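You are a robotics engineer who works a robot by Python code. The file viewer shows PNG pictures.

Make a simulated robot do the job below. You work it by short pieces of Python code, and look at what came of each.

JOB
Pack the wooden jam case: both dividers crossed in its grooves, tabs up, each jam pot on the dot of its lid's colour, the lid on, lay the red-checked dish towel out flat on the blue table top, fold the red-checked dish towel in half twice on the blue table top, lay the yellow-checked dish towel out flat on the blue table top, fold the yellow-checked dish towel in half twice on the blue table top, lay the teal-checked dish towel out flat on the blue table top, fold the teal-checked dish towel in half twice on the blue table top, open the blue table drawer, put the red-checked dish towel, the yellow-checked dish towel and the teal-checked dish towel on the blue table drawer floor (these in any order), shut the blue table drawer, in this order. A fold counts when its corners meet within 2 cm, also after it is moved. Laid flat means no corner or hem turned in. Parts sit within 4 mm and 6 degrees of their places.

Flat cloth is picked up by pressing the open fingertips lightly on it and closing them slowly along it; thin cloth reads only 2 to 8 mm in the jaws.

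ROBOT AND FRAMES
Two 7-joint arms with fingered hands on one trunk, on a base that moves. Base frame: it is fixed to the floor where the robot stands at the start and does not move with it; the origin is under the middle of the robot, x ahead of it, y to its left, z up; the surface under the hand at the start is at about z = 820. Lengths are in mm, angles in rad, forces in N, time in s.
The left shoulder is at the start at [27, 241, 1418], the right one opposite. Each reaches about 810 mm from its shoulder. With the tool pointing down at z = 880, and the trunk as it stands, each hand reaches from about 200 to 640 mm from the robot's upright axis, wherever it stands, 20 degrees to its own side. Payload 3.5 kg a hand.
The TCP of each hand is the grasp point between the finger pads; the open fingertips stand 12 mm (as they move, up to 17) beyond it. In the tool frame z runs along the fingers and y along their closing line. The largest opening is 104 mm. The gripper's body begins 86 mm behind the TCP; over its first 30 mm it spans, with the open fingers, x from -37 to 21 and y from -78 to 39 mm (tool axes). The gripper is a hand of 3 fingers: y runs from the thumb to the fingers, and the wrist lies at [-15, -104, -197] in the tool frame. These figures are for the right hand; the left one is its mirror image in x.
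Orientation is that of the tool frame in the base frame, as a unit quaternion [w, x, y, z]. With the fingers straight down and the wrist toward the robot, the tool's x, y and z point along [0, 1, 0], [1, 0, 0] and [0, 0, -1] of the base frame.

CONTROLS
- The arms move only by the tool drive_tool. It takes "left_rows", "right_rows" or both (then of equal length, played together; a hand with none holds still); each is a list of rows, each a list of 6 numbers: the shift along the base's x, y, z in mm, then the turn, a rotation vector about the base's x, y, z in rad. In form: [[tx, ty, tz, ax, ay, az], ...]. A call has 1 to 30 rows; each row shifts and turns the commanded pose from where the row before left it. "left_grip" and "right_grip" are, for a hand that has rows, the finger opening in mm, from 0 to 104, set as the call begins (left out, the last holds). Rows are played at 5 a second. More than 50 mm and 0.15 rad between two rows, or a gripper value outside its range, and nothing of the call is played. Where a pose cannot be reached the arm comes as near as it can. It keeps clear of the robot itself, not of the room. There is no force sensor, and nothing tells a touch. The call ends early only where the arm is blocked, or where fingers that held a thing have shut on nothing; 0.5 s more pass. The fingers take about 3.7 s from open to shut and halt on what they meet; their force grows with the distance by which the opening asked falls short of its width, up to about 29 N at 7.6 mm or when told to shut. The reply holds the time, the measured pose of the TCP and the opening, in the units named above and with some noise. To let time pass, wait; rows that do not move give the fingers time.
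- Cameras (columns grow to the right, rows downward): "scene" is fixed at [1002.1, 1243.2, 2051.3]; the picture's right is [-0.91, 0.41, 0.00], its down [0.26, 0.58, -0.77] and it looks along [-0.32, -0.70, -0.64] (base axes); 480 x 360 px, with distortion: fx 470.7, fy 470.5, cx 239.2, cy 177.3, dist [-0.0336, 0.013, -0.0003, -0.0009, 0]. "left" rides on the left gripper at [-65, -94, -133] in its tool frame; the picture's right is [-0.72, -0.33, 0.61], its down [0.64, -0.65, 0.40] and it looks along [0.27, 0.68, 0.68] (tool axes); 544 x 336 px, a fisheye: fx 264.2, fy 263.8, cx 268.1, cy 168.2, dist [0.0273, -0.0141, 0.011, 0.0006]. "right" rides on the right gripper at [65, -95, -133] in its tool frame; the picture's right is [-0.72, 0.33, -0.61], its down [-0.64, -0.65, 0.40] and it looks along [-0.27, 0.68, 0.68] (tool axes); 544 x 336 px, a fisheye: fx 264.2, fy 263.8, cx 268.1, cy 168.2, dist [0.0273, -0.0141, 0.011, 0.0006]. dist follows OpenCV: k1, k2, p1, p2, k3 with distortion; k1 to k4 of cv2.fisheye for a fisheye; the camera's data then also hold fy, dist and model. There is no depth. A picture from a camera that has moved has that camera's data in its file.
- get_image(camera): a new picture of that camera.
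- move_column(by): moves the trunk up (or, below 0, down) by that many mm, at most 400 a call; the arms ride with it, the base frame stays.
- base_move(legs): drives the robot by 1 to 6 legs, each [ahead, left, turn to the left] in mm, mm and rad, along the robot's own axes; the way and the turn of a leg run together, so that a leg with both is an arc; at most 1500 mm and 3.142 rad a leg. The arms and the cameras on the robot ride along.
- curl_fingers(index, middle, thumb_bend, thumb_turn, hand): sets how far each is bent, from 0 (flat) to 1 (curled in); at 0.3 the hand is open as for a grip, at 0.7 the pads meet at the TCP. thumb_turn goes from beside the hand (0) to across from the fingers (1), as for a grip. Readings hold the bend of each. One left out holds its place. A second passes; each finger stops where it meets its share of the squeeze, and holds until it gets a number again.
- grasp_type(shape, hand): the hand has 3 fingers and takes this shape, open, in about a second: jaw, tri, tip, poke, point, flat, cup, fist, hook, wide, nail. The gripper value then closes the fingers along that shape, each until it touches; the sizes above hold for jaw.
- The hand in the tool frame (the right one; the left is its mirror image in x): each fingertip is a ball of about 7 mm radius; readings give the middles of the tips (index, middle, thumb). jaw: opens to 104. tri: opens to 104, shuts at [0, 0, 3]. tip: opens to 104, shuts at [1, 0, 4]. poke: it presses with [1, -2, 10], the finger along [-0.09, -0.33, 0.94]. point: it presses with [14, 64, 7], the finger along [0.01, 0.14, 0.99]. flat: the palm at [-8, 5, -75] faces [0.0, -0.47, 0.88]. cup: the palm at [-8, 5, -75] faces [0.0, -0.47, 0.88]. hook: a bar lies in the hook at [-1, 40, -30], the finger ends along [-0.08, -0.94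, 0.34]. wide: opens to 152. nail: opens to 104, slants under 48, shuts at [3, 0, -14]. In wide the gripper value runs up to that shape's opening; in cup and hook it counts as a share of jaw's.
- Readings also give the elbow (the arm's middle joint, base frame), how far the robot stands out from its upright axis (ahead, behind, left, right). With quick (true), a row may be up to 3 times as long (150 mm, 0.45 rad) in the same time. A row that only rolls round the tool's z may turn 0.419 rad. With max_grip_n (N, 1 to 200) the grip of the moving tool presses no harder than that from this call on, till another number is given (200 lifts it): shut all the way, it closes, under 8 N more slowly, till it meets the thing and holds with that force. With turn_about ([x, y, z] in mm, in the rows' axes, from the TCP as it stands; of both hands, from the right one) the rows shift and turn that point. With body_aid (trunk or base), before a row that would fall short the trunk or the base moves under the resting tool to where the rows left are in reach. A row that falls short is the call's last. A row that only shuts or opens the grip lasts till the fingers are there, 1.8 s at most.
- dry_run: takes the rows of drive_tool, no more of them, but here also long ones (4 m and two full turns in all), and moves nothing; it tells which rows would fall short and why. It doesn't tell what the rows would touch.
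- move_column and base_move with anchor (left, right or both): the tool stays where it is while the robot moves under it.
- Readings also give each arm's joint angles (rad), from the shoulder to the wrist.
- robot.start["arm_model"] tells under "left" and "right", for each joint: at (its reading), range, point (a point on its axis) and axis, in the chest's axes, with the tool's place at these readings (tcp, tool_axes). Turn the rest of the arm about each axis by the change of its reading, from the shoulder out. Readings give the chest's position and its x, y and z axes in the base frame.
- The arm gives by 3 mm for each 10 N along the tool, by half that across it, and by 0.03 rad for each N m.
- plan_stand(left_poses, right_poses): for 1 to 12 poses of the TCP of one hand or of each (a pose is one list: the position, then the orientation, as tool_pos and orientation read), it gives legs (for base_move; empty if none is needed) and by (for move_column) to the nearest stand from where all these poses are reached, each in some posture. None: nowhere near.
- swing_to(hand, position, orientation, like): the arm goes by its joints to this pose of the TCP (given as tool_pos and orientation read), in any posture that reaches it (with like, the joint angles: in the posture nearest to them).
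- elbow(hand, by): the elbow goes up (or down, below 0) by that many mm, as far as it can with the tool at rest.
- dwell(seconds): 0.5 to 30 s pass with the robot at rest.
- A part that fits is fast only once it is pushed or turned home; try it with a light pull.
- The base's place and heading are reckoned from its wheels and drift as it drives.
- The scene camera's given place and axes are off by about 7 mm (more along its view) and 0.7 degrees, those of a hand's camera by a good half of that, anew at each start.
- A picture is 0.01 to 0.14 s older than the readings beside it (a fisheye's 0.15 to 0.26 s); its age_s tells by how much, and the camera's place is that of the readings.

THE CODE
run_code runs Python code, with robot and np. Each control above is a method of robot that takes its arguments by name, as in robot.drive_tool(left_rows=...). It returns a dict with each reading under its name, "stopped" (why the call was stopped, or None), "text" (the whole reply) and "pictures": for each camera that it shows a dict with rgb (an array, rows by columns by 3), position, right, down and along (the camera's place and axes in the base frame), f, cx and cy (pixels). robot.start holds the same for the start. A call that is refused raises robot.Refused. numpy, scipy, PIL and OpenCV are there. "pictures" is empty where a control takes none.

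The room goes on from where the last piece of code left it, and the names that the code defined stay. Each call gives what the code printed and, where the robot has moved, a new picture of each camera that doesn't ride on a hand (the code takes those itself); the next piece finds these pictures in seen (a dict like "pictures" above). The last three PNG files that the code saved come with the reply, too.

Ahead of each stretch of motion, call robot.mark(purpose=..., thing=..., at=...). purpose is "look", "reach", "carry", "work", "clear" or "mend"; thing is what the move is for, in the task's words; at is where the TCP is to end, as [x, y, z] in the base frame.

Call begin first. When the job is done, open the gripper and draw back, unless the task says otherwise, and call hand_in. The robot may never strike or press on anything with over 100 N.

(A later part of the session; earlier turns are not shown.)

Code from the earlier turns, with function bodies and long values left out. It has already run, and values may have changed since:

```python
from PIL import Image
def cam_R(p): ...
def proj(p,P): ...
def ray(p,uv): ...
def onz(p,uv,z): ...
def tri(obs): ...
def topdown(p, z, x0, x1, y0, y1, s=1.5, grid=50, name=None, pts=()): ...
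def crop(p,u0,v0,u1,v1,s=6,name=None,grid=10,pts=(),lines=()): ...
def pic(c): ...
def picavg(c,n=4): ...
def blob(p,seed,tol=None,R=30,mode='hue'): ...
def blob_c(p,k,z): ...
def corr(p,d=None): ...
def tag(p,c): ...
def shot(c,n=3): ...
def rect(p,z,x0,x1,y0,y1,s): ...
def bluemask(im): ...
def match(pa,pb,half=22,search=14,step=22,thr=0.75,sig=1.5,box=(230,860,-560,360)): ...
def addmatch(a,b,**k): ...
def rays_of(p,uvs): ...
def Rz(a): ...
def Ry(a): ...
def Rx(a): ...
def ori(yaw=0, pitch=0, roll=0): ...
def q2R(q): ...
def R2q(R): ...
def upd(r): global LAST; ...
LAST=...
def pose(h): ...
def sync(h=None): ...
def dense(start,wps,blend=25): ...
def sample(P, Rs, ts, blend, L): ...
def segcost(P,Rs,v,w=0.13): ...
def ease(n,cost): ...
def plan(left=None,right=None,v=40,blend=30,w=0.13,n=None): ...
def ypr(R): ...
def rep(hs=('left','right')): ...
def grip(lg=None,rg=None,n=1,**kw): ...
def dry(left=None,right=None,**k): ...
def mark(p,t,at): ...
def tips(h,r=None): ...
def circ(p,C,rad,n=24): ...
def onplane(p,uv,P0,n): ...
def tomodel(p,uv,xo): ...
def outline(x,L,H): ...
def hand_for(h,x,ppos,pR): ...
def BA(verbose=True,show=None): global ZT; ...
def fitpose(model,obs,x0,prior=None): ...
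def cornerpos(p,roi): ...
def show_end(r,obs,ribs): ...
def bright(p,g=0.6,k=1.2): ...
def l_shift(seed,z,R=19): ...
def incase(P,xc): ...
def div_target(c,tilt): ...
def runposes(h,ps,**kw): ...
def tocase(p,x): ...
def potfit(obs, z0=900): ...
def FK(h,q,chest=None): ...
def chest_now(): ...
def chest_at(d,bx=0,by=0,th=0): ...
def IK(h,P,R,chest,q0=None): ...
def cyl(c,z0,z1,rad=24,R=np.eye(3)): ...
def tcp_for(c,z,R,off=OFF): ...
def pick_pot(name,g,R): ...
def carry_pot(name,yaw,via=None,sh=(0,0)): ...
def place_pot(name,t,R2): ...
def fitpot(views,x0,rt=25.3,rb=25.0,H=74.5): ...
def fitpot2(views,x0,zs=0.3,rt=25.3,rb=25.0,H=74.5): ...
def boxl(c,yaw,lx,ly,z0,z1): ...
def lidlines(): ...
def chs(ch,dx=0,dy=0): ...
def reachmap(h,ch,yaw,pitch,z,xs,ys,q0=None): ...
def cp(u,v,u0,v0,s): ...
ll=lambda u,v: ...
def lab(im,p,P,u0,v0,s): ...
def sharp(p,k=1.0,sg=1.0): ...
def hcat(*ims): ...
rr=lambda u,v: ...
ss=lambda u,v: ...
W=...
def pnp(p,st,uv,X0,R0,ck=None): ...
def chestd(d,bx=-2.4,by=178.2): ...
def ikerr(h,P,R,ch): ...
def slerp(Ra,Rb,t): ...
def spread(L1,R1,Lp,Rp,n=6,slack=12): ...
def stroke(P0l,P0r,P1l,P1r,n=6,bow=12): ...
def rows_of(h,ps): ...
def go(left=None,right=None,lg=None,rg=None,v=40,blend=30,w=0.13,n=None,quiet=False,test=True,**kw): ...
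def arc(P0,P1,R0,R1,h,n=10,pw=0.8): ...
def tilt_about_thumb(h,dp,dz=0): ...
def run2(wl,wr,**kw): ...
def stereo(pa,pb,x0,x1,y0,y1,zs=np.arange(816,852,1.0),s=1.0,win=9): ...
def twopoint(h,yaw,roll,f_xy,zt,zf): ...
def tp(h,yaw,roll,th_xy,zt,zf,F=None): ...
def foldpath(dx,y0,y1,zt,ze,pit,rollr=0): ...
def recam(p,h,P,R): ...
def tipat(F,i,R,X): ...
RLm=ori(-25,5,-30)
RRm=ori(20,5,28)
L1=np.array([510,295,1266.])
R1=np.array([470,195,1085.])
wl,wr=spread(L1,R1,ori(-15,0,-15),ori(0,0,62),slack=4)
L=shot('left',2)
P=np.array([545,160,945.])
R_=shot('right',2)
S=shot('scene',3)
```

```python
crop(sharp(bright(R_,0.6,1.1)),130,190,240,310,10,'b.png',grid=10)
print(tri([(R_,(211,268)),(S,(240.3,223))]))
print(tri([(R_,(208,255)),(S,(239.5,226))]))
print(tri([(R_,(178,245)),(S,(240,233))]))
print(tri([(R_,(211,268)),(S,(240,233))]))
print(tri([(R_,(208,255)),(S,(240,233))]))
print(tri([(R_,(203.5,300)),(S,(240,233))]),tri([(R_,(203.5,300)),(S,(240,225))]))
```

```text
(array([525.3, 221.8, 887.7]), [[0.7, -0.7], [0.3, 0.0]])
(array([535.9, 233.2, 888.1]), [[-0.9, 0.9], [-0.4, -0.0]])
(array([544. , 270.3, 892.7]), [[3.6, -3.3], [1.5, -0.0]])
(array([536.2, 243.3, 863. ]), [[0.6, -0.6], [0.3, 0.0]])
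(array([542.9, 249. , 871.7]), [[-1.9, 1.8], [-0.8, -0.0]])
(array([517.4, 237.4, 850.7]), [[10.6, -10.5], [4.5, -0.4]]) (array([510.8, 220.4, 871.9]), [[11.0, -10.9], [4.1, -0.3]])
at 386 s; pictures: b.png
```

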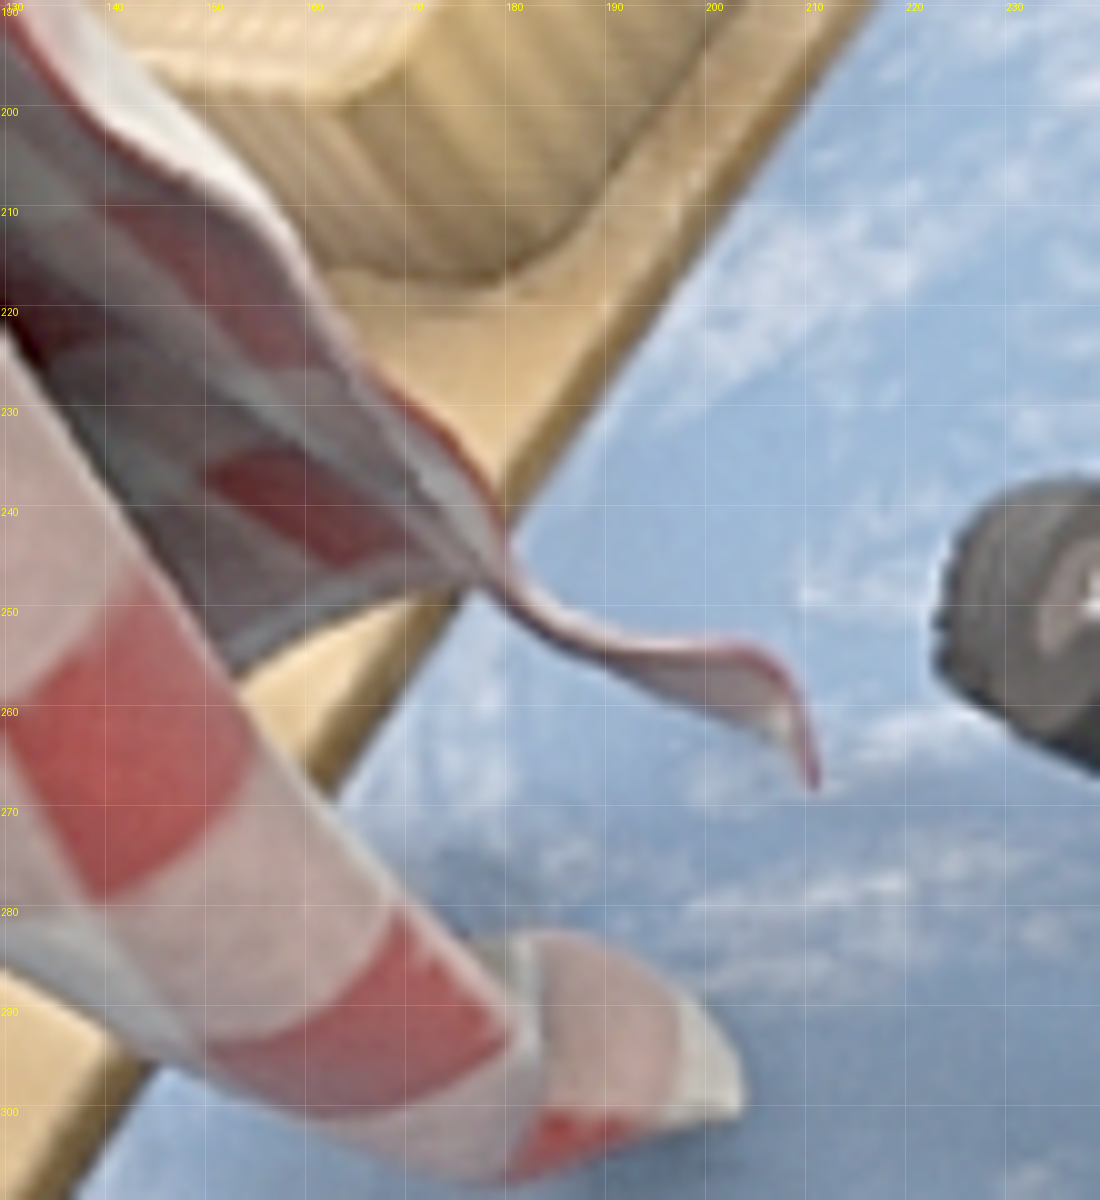

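```python
Rg=ori(-15,0,62); T=np.array([539,250,887.])
Rprev=R_
go(right=[(T-Rg[:,2]*48,Rg)],v=20,rg=38)
R_=shot('right',2); S=shot('scene',3)
crop(sharp(bright(R_,0.6,1.1)),150,140,310,300,8,'b.png',grid=10,pts=[[525.3,221.8,887.7],[536.2,243.3,863],T])
crop(sharp(bright(S,0.7,1.1)),215,190,275,270,14,'s.png',grid=10,pts=[[525.3,221.8,887.7],[536.2,243.3,863],T])
```

```text
t 387.4 rows 5 stopped None
right [527.9 207.  910.4] [-15.2   0.2  62. ] w 38.4 err [-0.1 -2.1  0.9] [ 0.  -0.2 -0.2] q [0.35, 0.2, -0.64, 1.64, 0.22, -0.54, 1.36] elb [152.0, -102.0, 973.0]
at 387 s; pictures: scene, b.png, s.png
```

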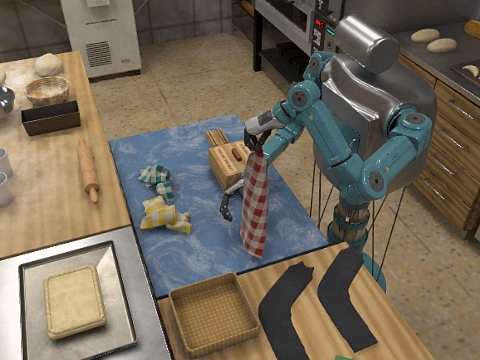

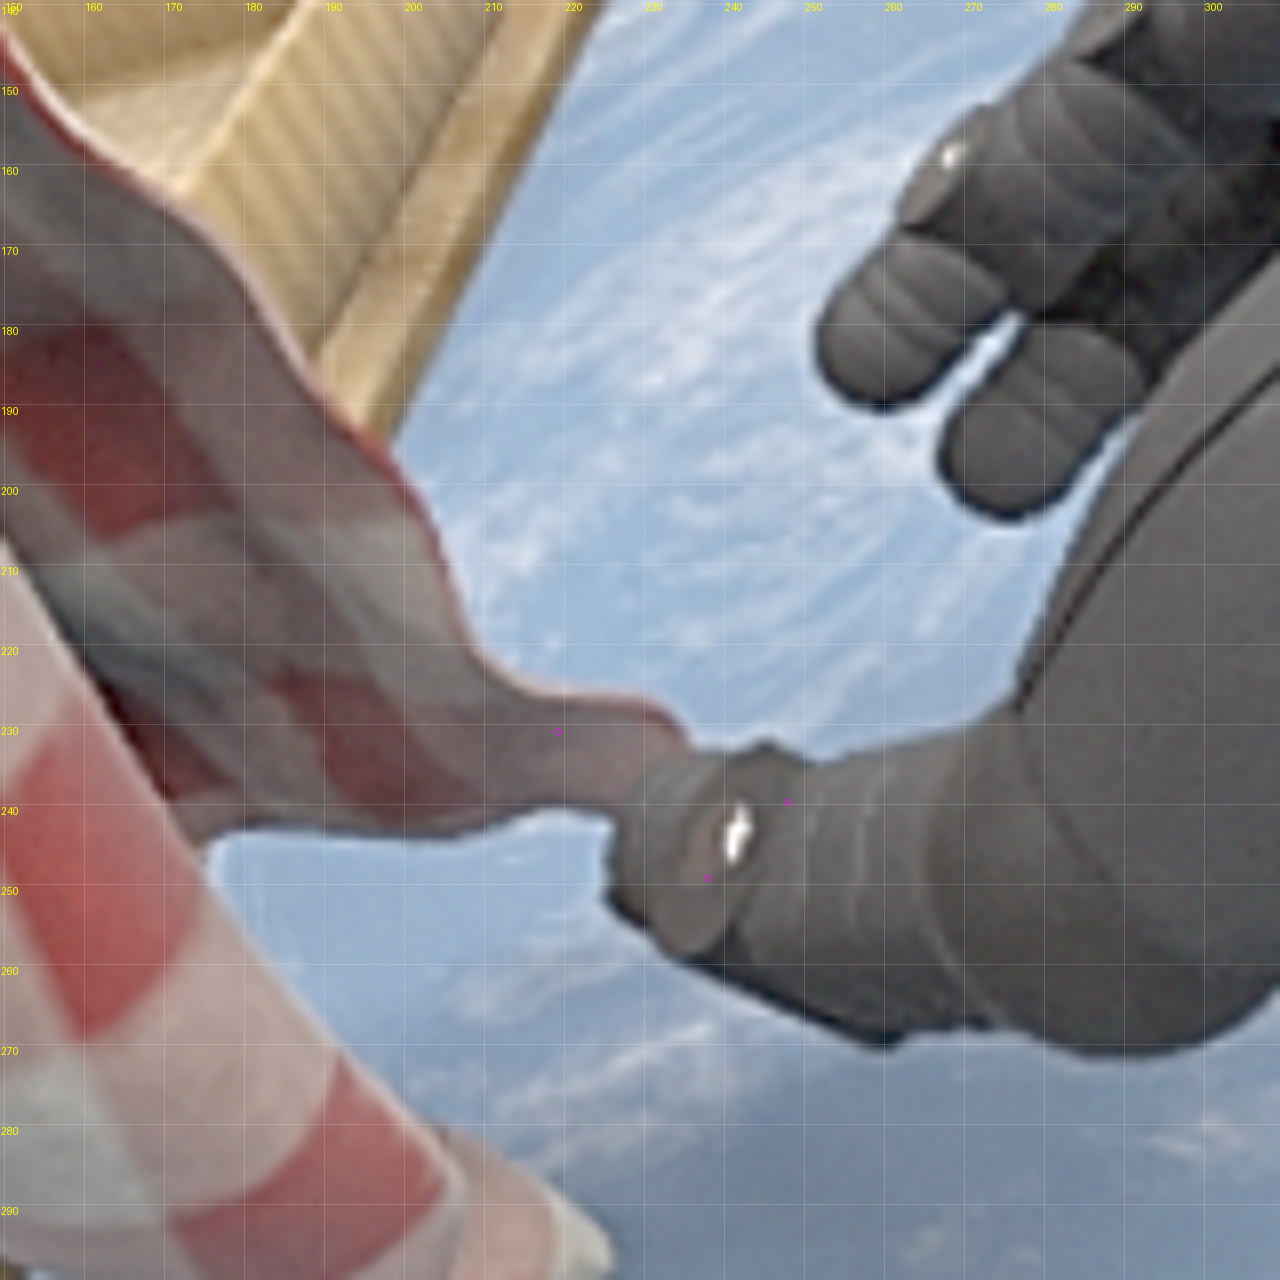

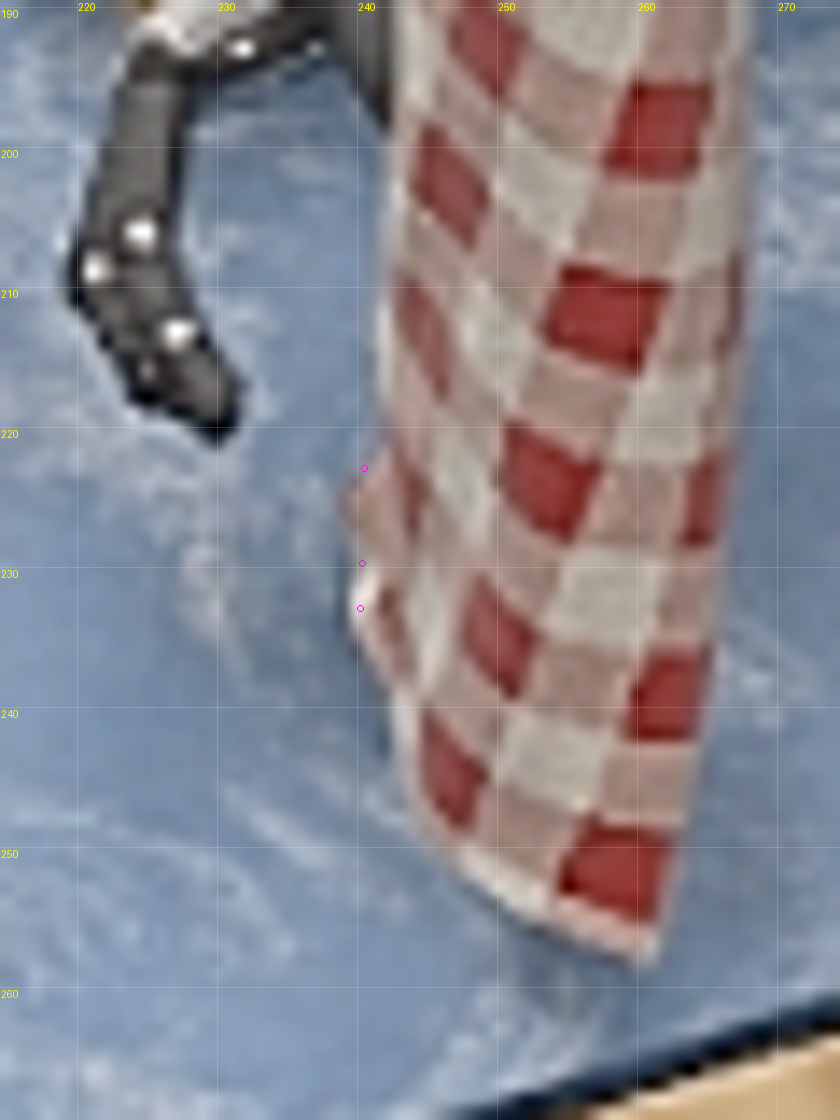

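```python
for a,b in (((205,254.5),(231.5,228)),((185,252),(210,223)),((173,232),(199,197.5)),((155,210),(177,171))):
    X,r=tri([(Rprev,a),(R_,b)]); print(X,r,proj(S,X).round(1))
print(tips('right').round(1))
```

```text
[537.1 236.4 889.3] [[-0.6, -0.8], [0.9, 0.8]] [239.2 226.5]
[525.8 241.4 909.6] [[-1.2, -1.4], [1.7, 1.5]] [242.8 222.3]
[529.2 239.3 933.4] [[-0.3, -0.3], [0.4, 0.4]] [241.7 217.2]
[532.5 245.1 956.5] [[0.2, 0.2], [-0.2, -0.2]] [241.6 213.7]
[[554.7 207.2 913.9]
 [553.3 198.7 898.4]
 [502.8 216.7 909. ]]
at 387 s; pictures: none, as the robot has not moved
```

```python
T=np.array([539,255,883.])
go(right=[(T,Rg)],v=14)
R0_=shot('right',1)
grip(rg=0,n=1,max_grip_n=26)
R_=shot('right',1); S=shot('scene',2)
hcat(crop(sharp(bright(R0_,0.6,1.1)),150,130,330,290,4,grid=0),crop(sharp(bright(R_,0.6,1.1)),150,130,330,290,4,grid=0)).save('b.png')
crop(sharp(bright(S,0.7,1.1)),215,190,275,270,12,'s.png',grid=0)
print(LAST['right_fingertips'],LAST['right_gripper_width'])
```

```text
t 388.9 rows 6 stopped None
right [538.5 254.1 883.4] [-15.1   0.2  62. ] w 38.4 err [-0.5 -0.9  0.4] [-0.  -0.2 -0.1] q [0.38, 0.04, -0.65, 1.42, 0.13, -0.44, 1.34] elb [161.0, -54.0, 973.0]
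t 391.8 stopped None [('right', 0.0, [538.4, 254.3, 884.0])]
[[6.9, 3.3, 4.6], [-10.7, 2.6, 4.4], [-1.7, -5.0, 4.1]] 0.0
at 392 s; pictures: scene, b.png, s.png
```

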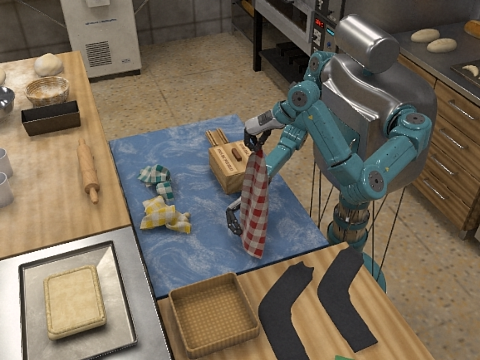

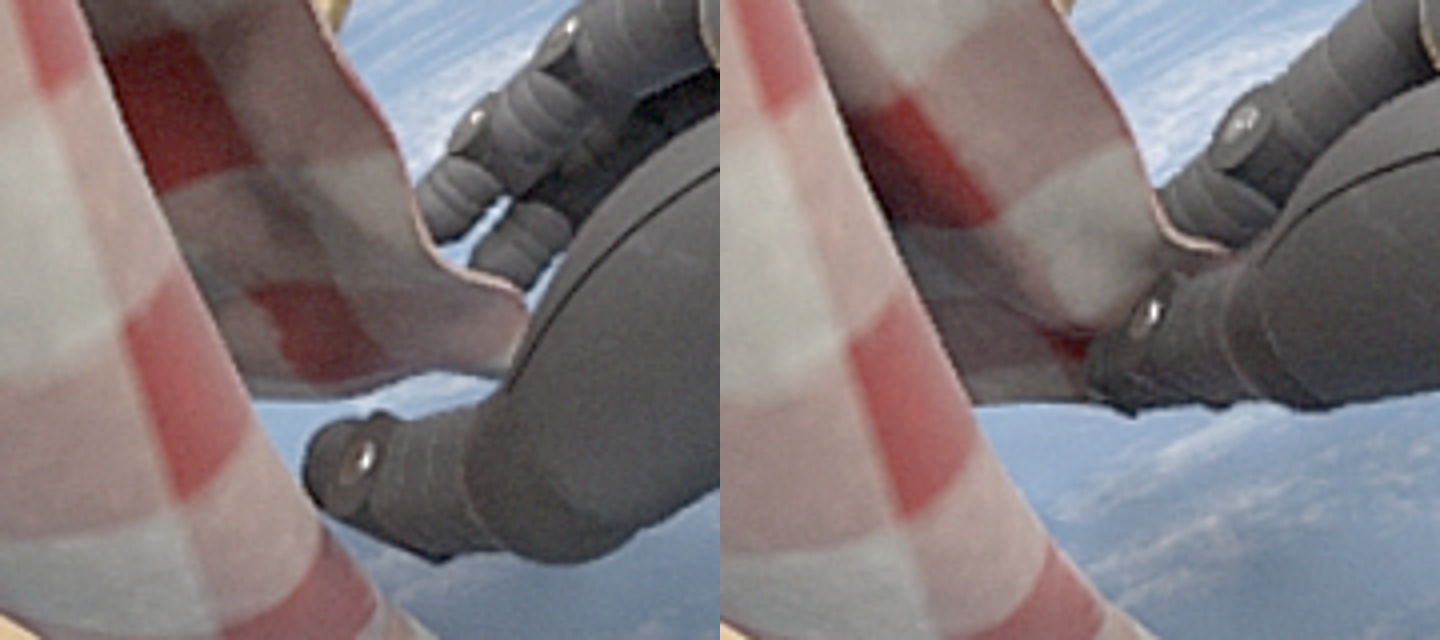

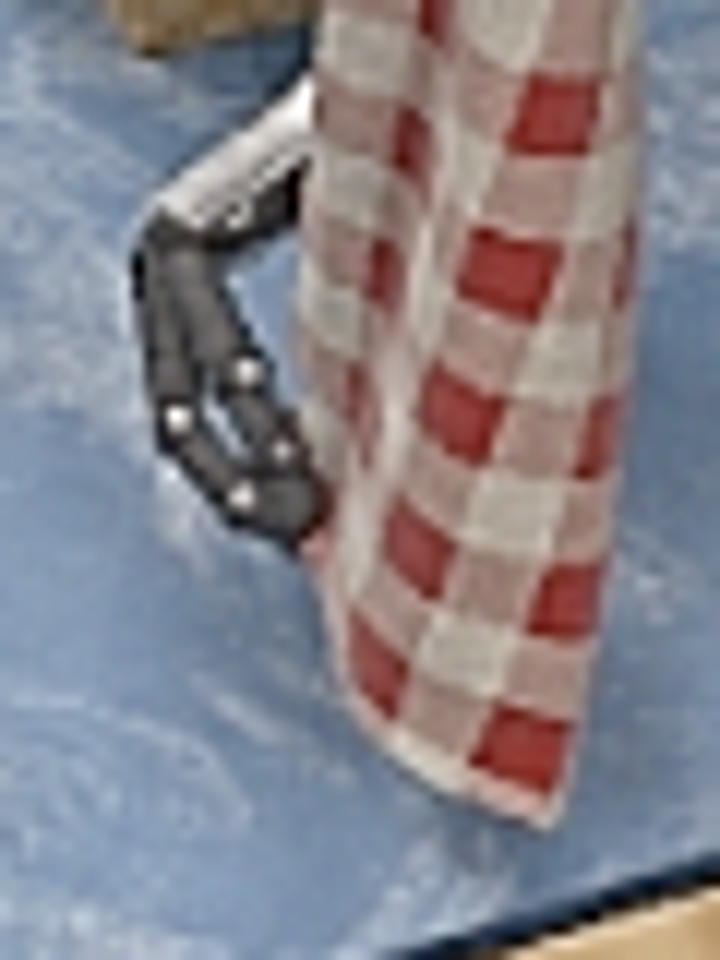

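```python
RL0=ori(-75,25,-5); RR0=ori(12,5,35)
L1=np.array([590,335,1165.]); R1=np.array([585,-32,1165.])
wl,wr=spread(L1,R1,RL0,RR0,slack=22,n=8)
print([ (a[0].round(0).tolist(),b[0].round(0).tolist(),int(np.linalg.norm(a[0]-b[0]))) for a,b in zip(wl,wr)])
mark('mend','red-checked dish towel',R1)
go(left=wl,right=wr,v=30,w=0.1,blend=10)
upd(robot.dwell(seconds=1.0))
L=shot('left',1); R_=shot('right',1); S=shot('scene',1)
Image.fromarray(sharp(bright(L,0.7,1.1))['rgb']).resize((1360,840),Image.BICUBIC).save('a.png')
Image.fromarray(sharp(bright(R_,0.7,1.1))['rgb']).resize((1360,840),Image.BICUBIC).save('b.png')
crop(sharp(S),130,60,320,270,6,'s.png',grid=0)
```

```text
[([519.0, 313.0, 1265.0], [545.0, 206.0, 906.0], 375), ([529.0, 327.0, 1260.0], [552.0, 161.0, 935.0], 365), ([539.0, 338.0, 1250.0], [558.0, 120.0, 966.0], 358), ([549.0, 345.0, 1238.0], [563.0, 81.0, 1001.0], 354), ([559.0, 349.0, 1223.0], [569.0, 47.0, 1039.0], 353), ([569.0, 349.0, 1206.0], [574.0, 16.0, 1079.0], 356), ([580.0, 344.0, 1187.0], [580.0, -11.0, 1121.0], 361), ([590.0, 335.0, 1165.0], [585.0, -32.0, 1165.0], 367)]
t 395.7 rows 16 stopped None
left [ 588.8  334.5 1165.8] [-75.3  25.2  -4.8] w 0.0 err [-1.2 -0.5  0.8] [-0.1 -0.2 -0.2] q [1.3, 0.43, -0.47, 1.02, 1.68, -1.54, -0.88] elb [321.0, 535.0, 1181.0]
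right [ 584.3  -32.5 1165.6] [11.9  5.2 34.8] w 0.0 err [-0.7 -0.5  0.6] [-0.1 -0.2 -0.1] q [1.26, 0.85, -0.75, 1.52, 1.53, -1.16, 0.47] elb [259.0, -273.0, 1190.0]
at 397 s; pictures: scene, a.png, b.png, s.png
```

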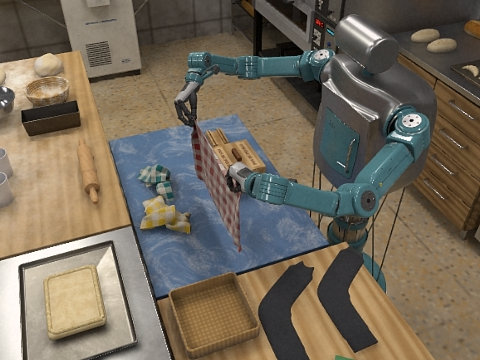

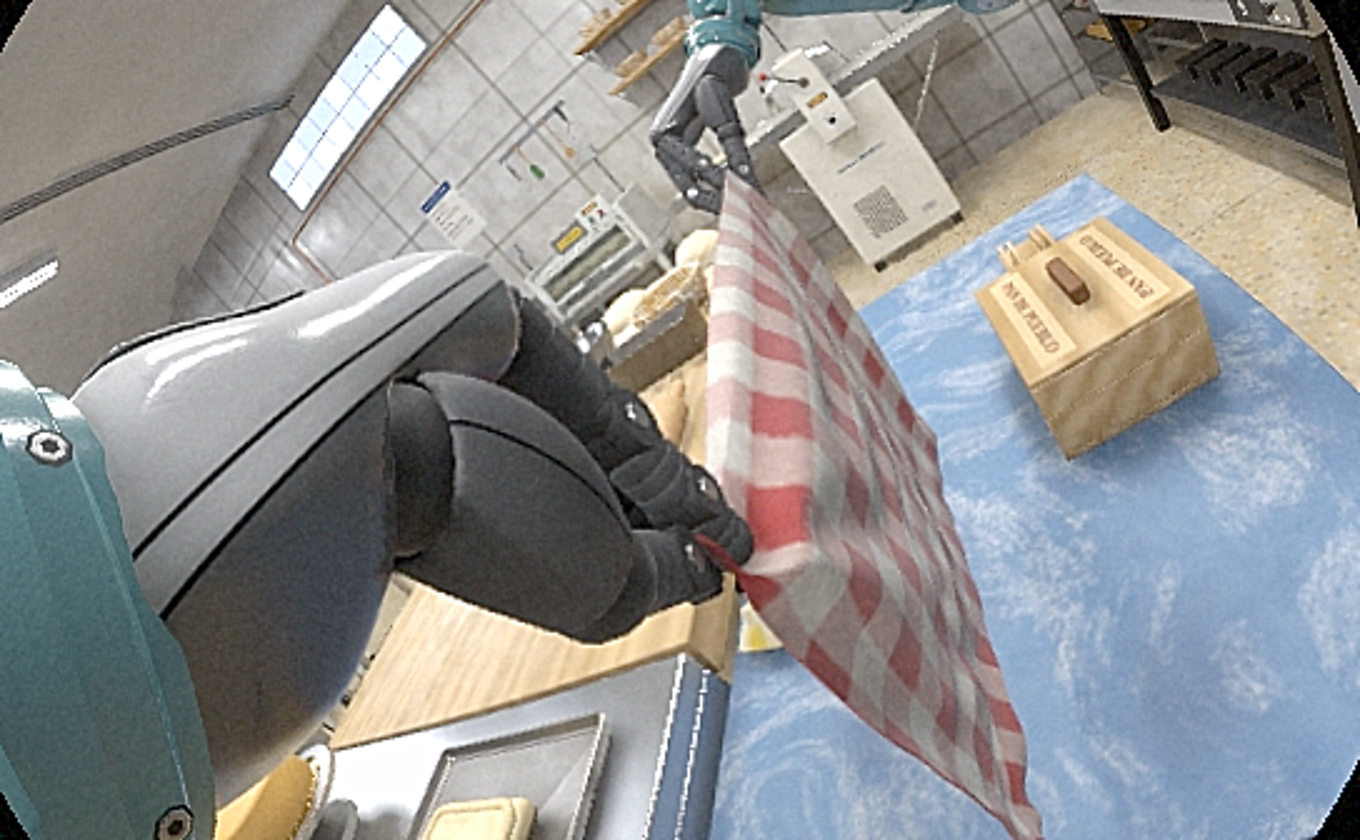

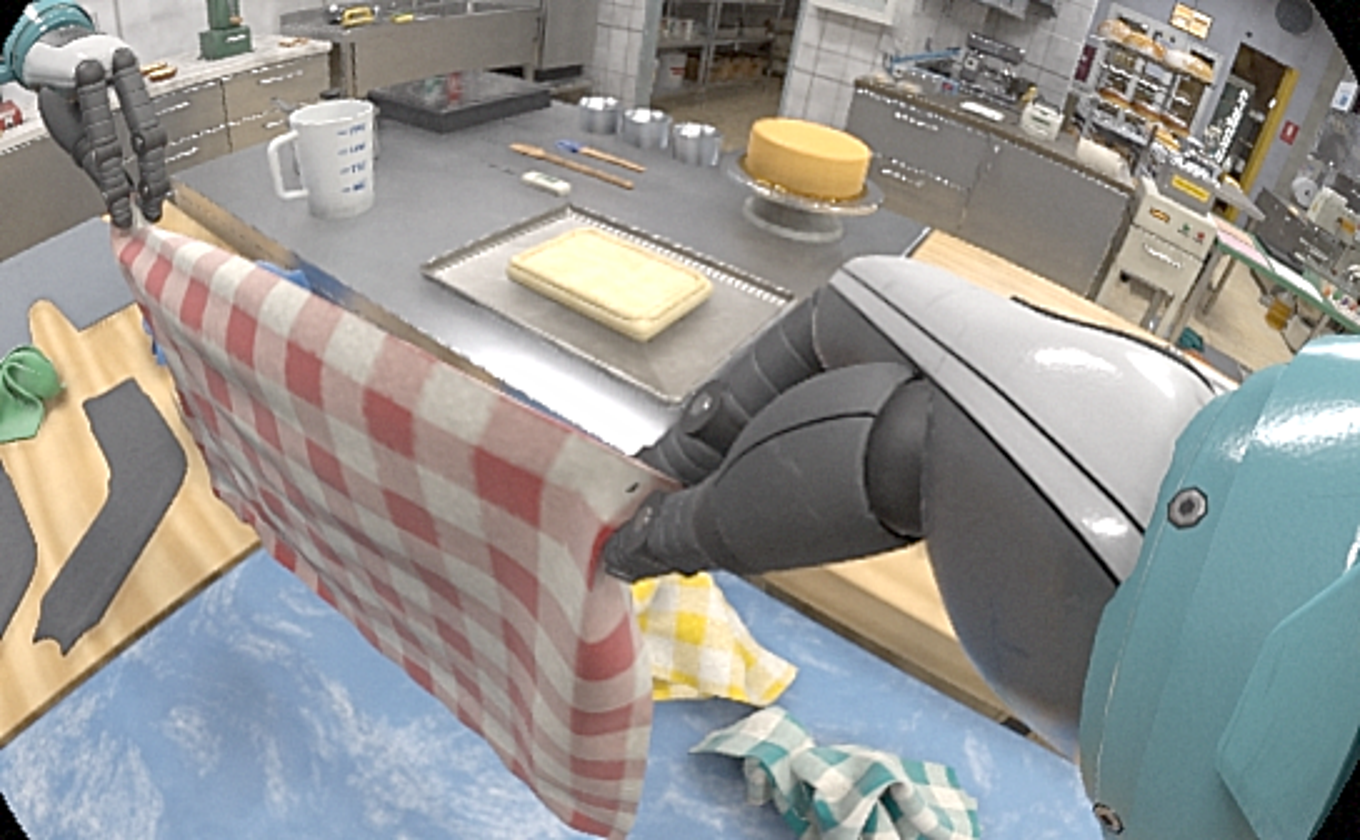

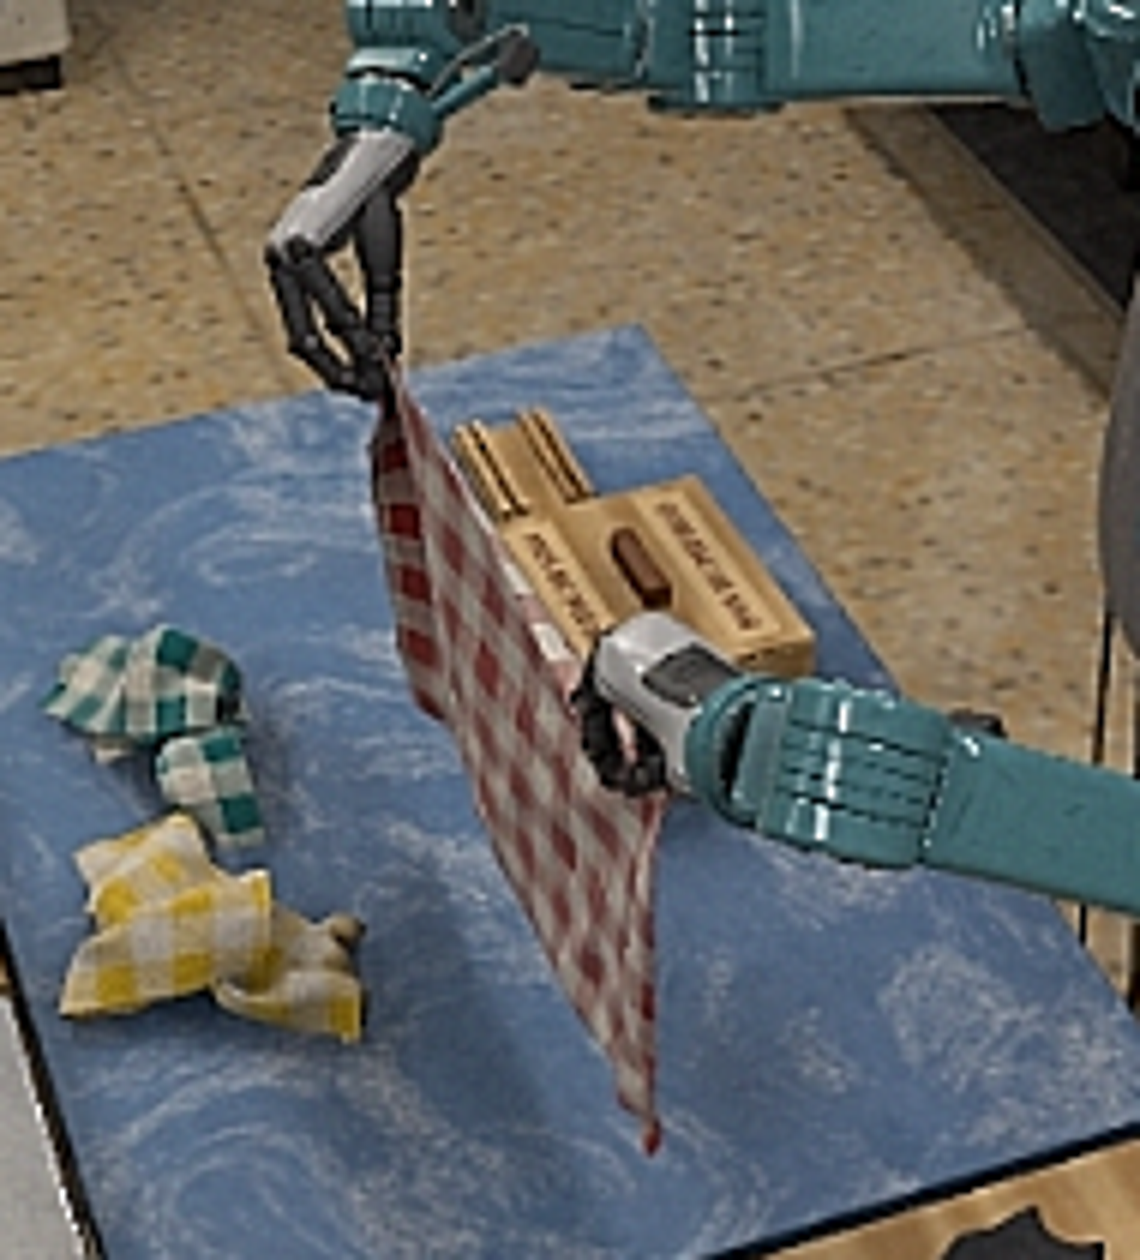

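```python
L=shot('left',1); R_=shot('right',1); S=shot('scene',2)
pts=[[585,-45,880],[580,345,880],[582,150,880]]
crop(sharp(bright(R_,0.7,1.1)),60,150,290,336,6,'b.png',grid=10,pts=pts)
crop(sharp(bright(L,0.7,1.1)),280,130,440,336,6,'a.png',grid=10,pts=pts)
crop(sharp(S),180,150,260,260,10,'s.png',grid=10,pts=pts)
```

```text
at 399 s; pictures: b.png, a.png, s.png
```

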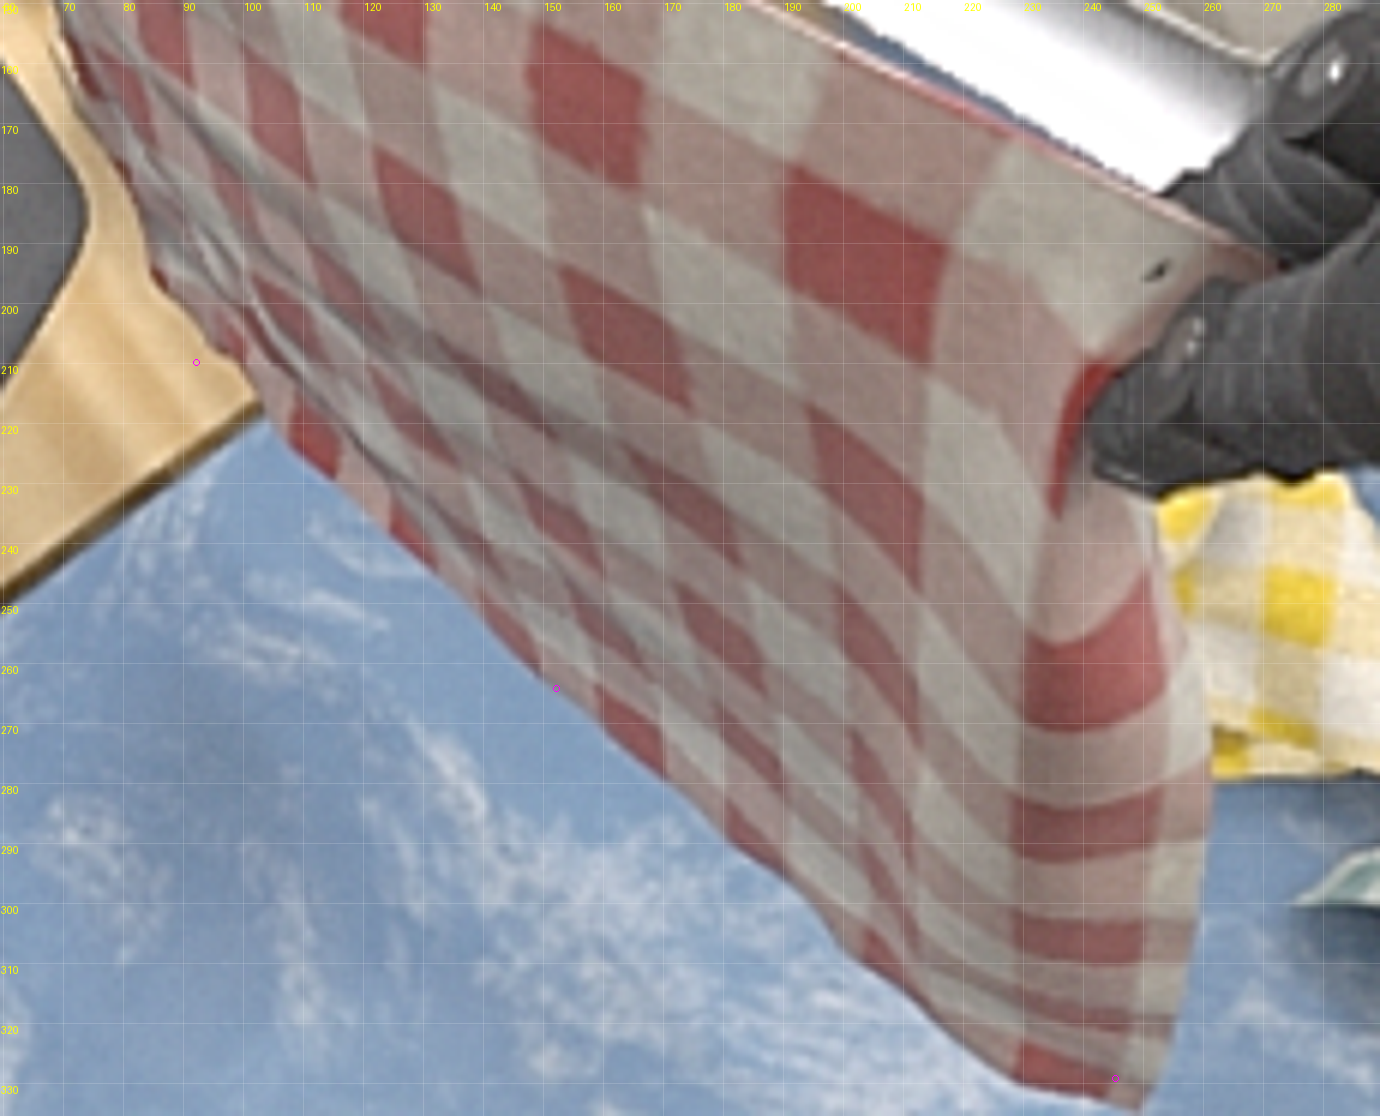

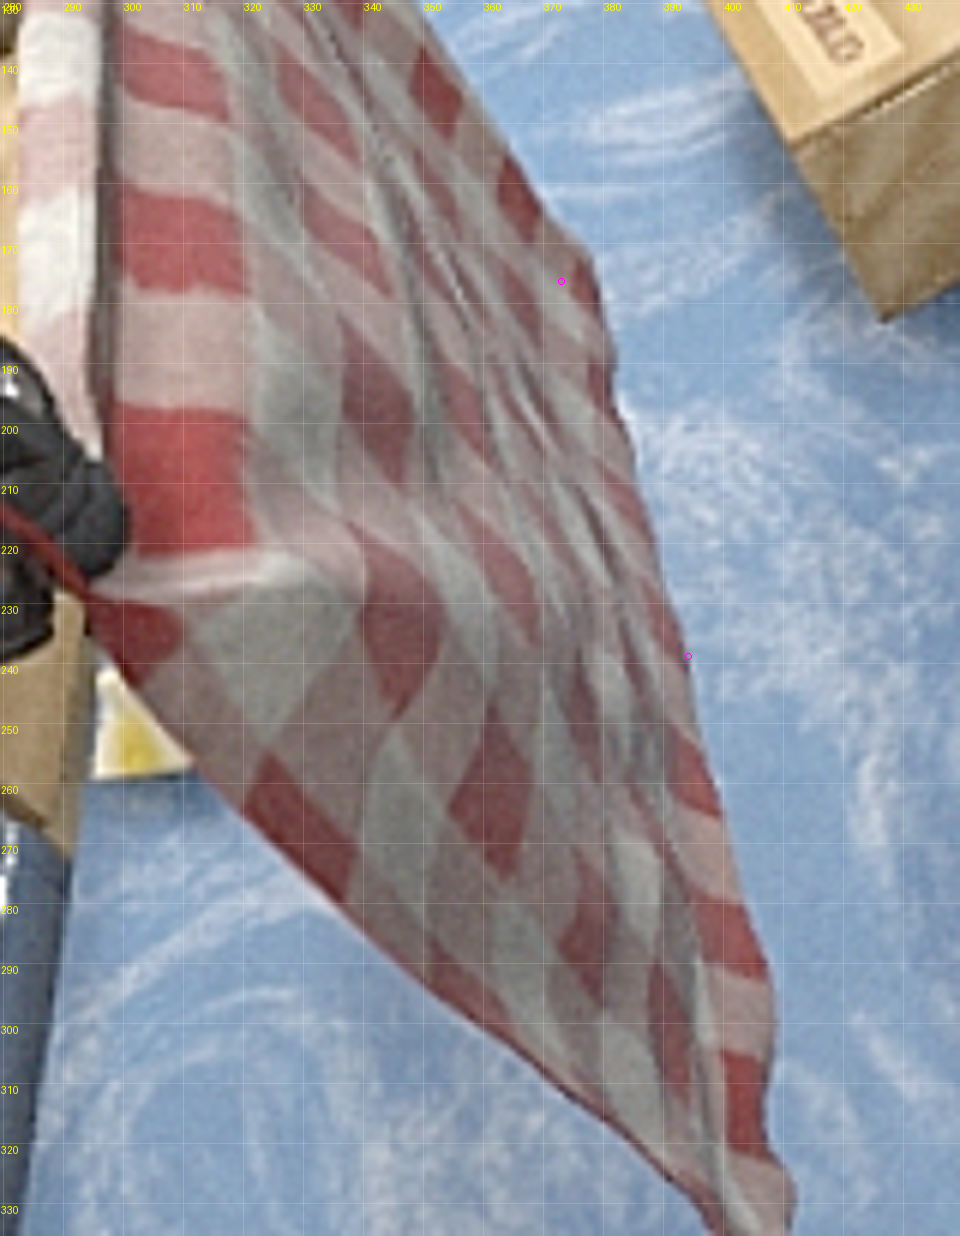

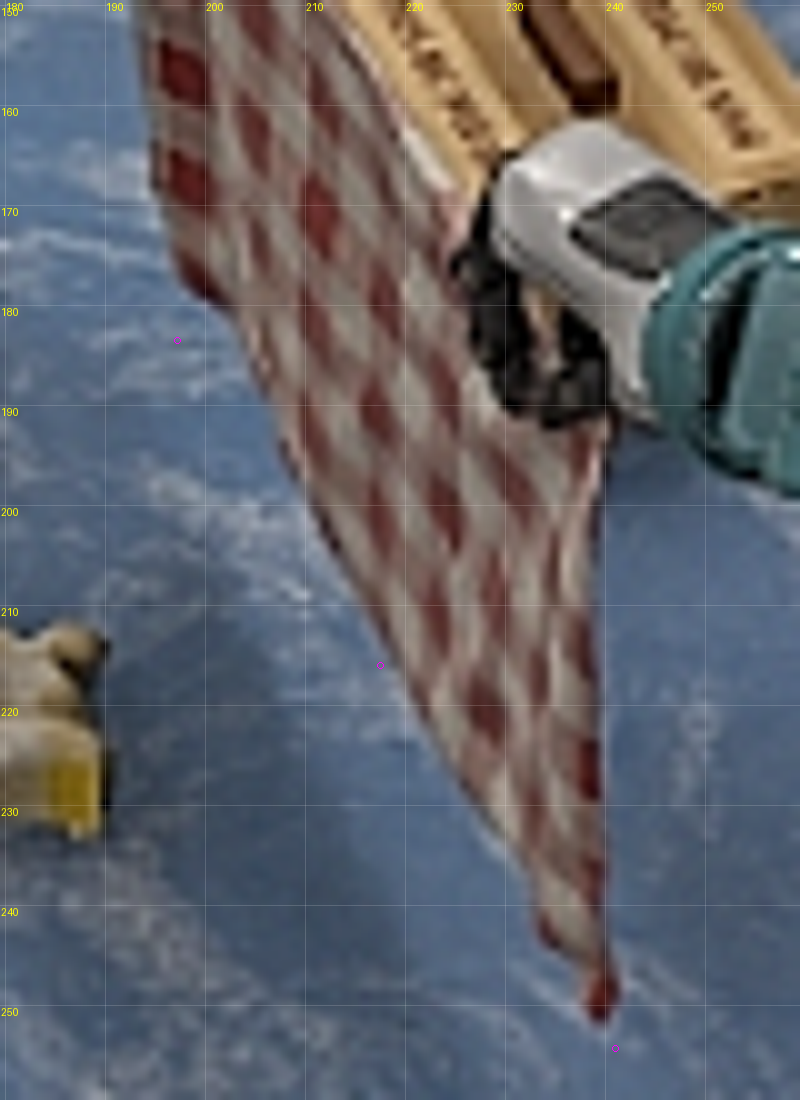

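```python
def pp(x,z,dy=0): return np.array([x+5,333+dy,z*1.]),np.array([x,-32+dy,z*1.])
a=pp(648,1120)
mark('work','red-checked dish towel',pp(495,962)[1])
go(left=[(a[0],RL0)],right=[(a[1],RR0)],v=10)
RLm=ori(-68,18,-5); RRm=ori(15,-2,30)
W=[pp(643,1098),pp(570,1030),pp(495,962)]
go(left=[(W[0][0],RL0),(W[1][0],slerp(RL0,RLm,.5)),(W[2][0],RLm)],right=[(W[0][1],RR0),(W[1][1],slerp(RR0,RRm,.5)),(W[2][1],RRm)],v=20,blend=12)
L=shot('left',2); R_=shot('right',2); S=shot('scene',3)
Image.fromarray(sharp(bright(L,0.7,1.1))['rgb']).resize((1360,840),Image.BICUBIC).save('a.png')
Image.fromarray(sharp(bright(R_,0.7,1.1))['rgb']).resize((1360,840),Image.BICUBIC).save('b.png')
topdown(sharp(S),820,440,740,-120,400,3,grid=50,name='s.png')
```

```text
Traceback (most recent call last):
  File "code252", line 5, in <module>
    go(left=[(a[0],RL0)],right=[(a[1],RR0)],v=10)
    ~~^^^^^^^^^^^^^^^^^^^^^^^^^^^^^^^^^^^^^^^^^^^
  File "code155", line 8, in go
    if 'every row' not in t: raise RuntimeError('NOT RUN: '+t)
                             ^^^^^^^^^^^^^^^^^^^^^^^^^^^^^^^^^
RuntimeError: NOT RUN: left hand would fall short: row 8, 9 (row 8: the arm is stretched; short by 4.0 mm and 0.0 rad; the last pose is in reach with the trunk moved by -50.0 mm; with body_aid the robot looks for a place from which the rows are in reach)
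left fingertips at the last pose, as now bent (base frame): [[645.0, 335.0, 1119.0], [664.0, 329.0, 1116.0], [657.0, 338.0, 1117.0]]
right fingertips at the last pose, as now bent (base frame): [[649.0, -25.0, 1122.0], [653.0, -38.0, 1111.0], [644.0, -33.0, 1116.0]]
at 399 s; pictures: scene
```

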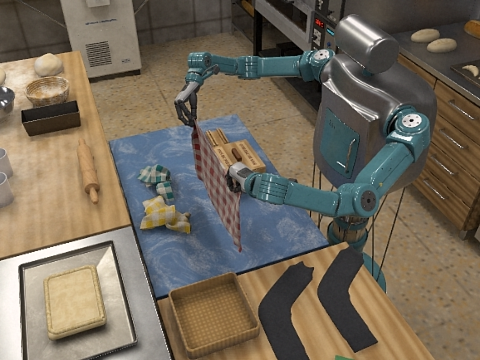

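```python
for d in (160,200,240,280):
    ch=chestd(d)
    print(d,ch[0].round(0),
      'L hang',[ikerr('left',(653,333,1120),ori(y,20,-5),ch) for y in (-75,-60,-50)],
      'L end',[ikerr('left',(635,333,840),ori(y,0,0),ch) for y in (-60,-45,-30)],
      'R end',[ikerr('right',(630,-32,840),ori(20,p,20),ch) for p in (-20,-10,0)],
      'G2 far L',[ikerr('left',(625,148,832),ori(y,0,r),ch) for y,r in ((-90,0),(-80,0),(-80,10))],
      'G2 near R',ikerr('right',(505,148,832),ori(90,0,0),ch),
      'G2 end', ikerr('right',(300,120,845),ori(88,20,0),ch))
```

```text
160 [  33.  178. 1258.] L hang [7, 0, 0] L end [1, 0, 0] R end [19, 1, 0] G2 far L [48, 37, 17] G2 near R 0 G2 end 0
200 [  40.  178. 1218.] L hang [4, 0, 0] L end [0, 0, 0] R end [5, 0, 0] G2 far L [33, 22, 1] G2 near R 0 G2 end 0
240 [  53.  178. 1178.] L hang [0, 0, 0] L end [0, 0, 0] R end [0, 0, 0] G2 far L [17, 5, 0] G2 near R 0 G2 end 0
280 [  66.  178. 1138.] L hang [0, 0, 0] L end [0, 0, 0] R end [0, 0, 0] G2 far L [3, 0, 0] G2 near R 0 G2 end 0
at 399 s; pictures: none, as the robot has not moved
```

```python
RL0=ori(-58,20,-5)
mark('work','red-checked dish towel',pp(495,962)[1])
go(left=[(a[0],RL0)],right=[(a[1],RR0)],v=10)
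RLm=ori(-62,15,-5); RRm=ori(15,-2,30)
W=[pp(643,1098),pp(570,1030),pp(495,962)]
go(left=[(W[0][0],RL0),(W[1][0],slerp(RL0,RLm,.5)),(W[2][0],RLm)],right=[(W[0][1],RR0),(W[1][1],slerp(RR0,RRm,.5)),(W[2][1],RRm)],v=20,blend=12)
L=shot('left',2); R_=shot('right',2); S=shot('scene',3)
Image.fromarray(sharp(bright(L,0.7,1.1))['rgb']).resize((1360,840),Image.BICUBIC).save('a.png')
Image.fromarray(sharp(bright(R_,0.7,1.1))['rgb']).resize((1360,840),Image.BICUBIC).save('b.png')
topdown(sharp(S),820,440,740,-120,400,3,grid=50,name='s.png')
```

```text
t 401.7 rows 10 stopped None
left [ 651.3  334.  1121.3] [-58.3  20.   -5.1] w 0.0 err [-1.7  1.   1.3] [-0.1  0.1 -0.4] q [1.32, 0.37, -0.55, 0.91, 1.47, -1.32, -0.77] elb [328.0, 517.0, 1181.0]
right [ 647.7  -32.2 1120.9] [11.8  5.3 34.9] w 0.0 err [-0.3 -0.2  0.9] [-0.  -0.3 -0.2] q [1.29, 0.66, -0.78, 1.14, 1.52, -1.11, 0.22] elb [295.0, -228.0, 1182.0]
t 404.9 rows 13 stopped None
left [498.5 334.  963.7] [-62.   15.1  -5.2] w 0.0 err [-1.5  1.   1.7] [-0.2  0.1 -0. ] q [0.69, 0.68, -0.55, 1.68, 1.44, -1.12, -0.61] elb [208.0, 598.0, 1066.0]
right [493.9 -32.8 962.7] [14.9 -1.9 30. ] w 0.0 err [-1.1 -0.8  0.7] [ 0.  -0.1 -0.1] q [0.79, 1.01, -0.84, 1.79, 1.39, -0.86, 0.45] elb [183.0, -304.0, 1131.0]
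at 405 s; pictures: scene, a.png, b.png, s.png
```

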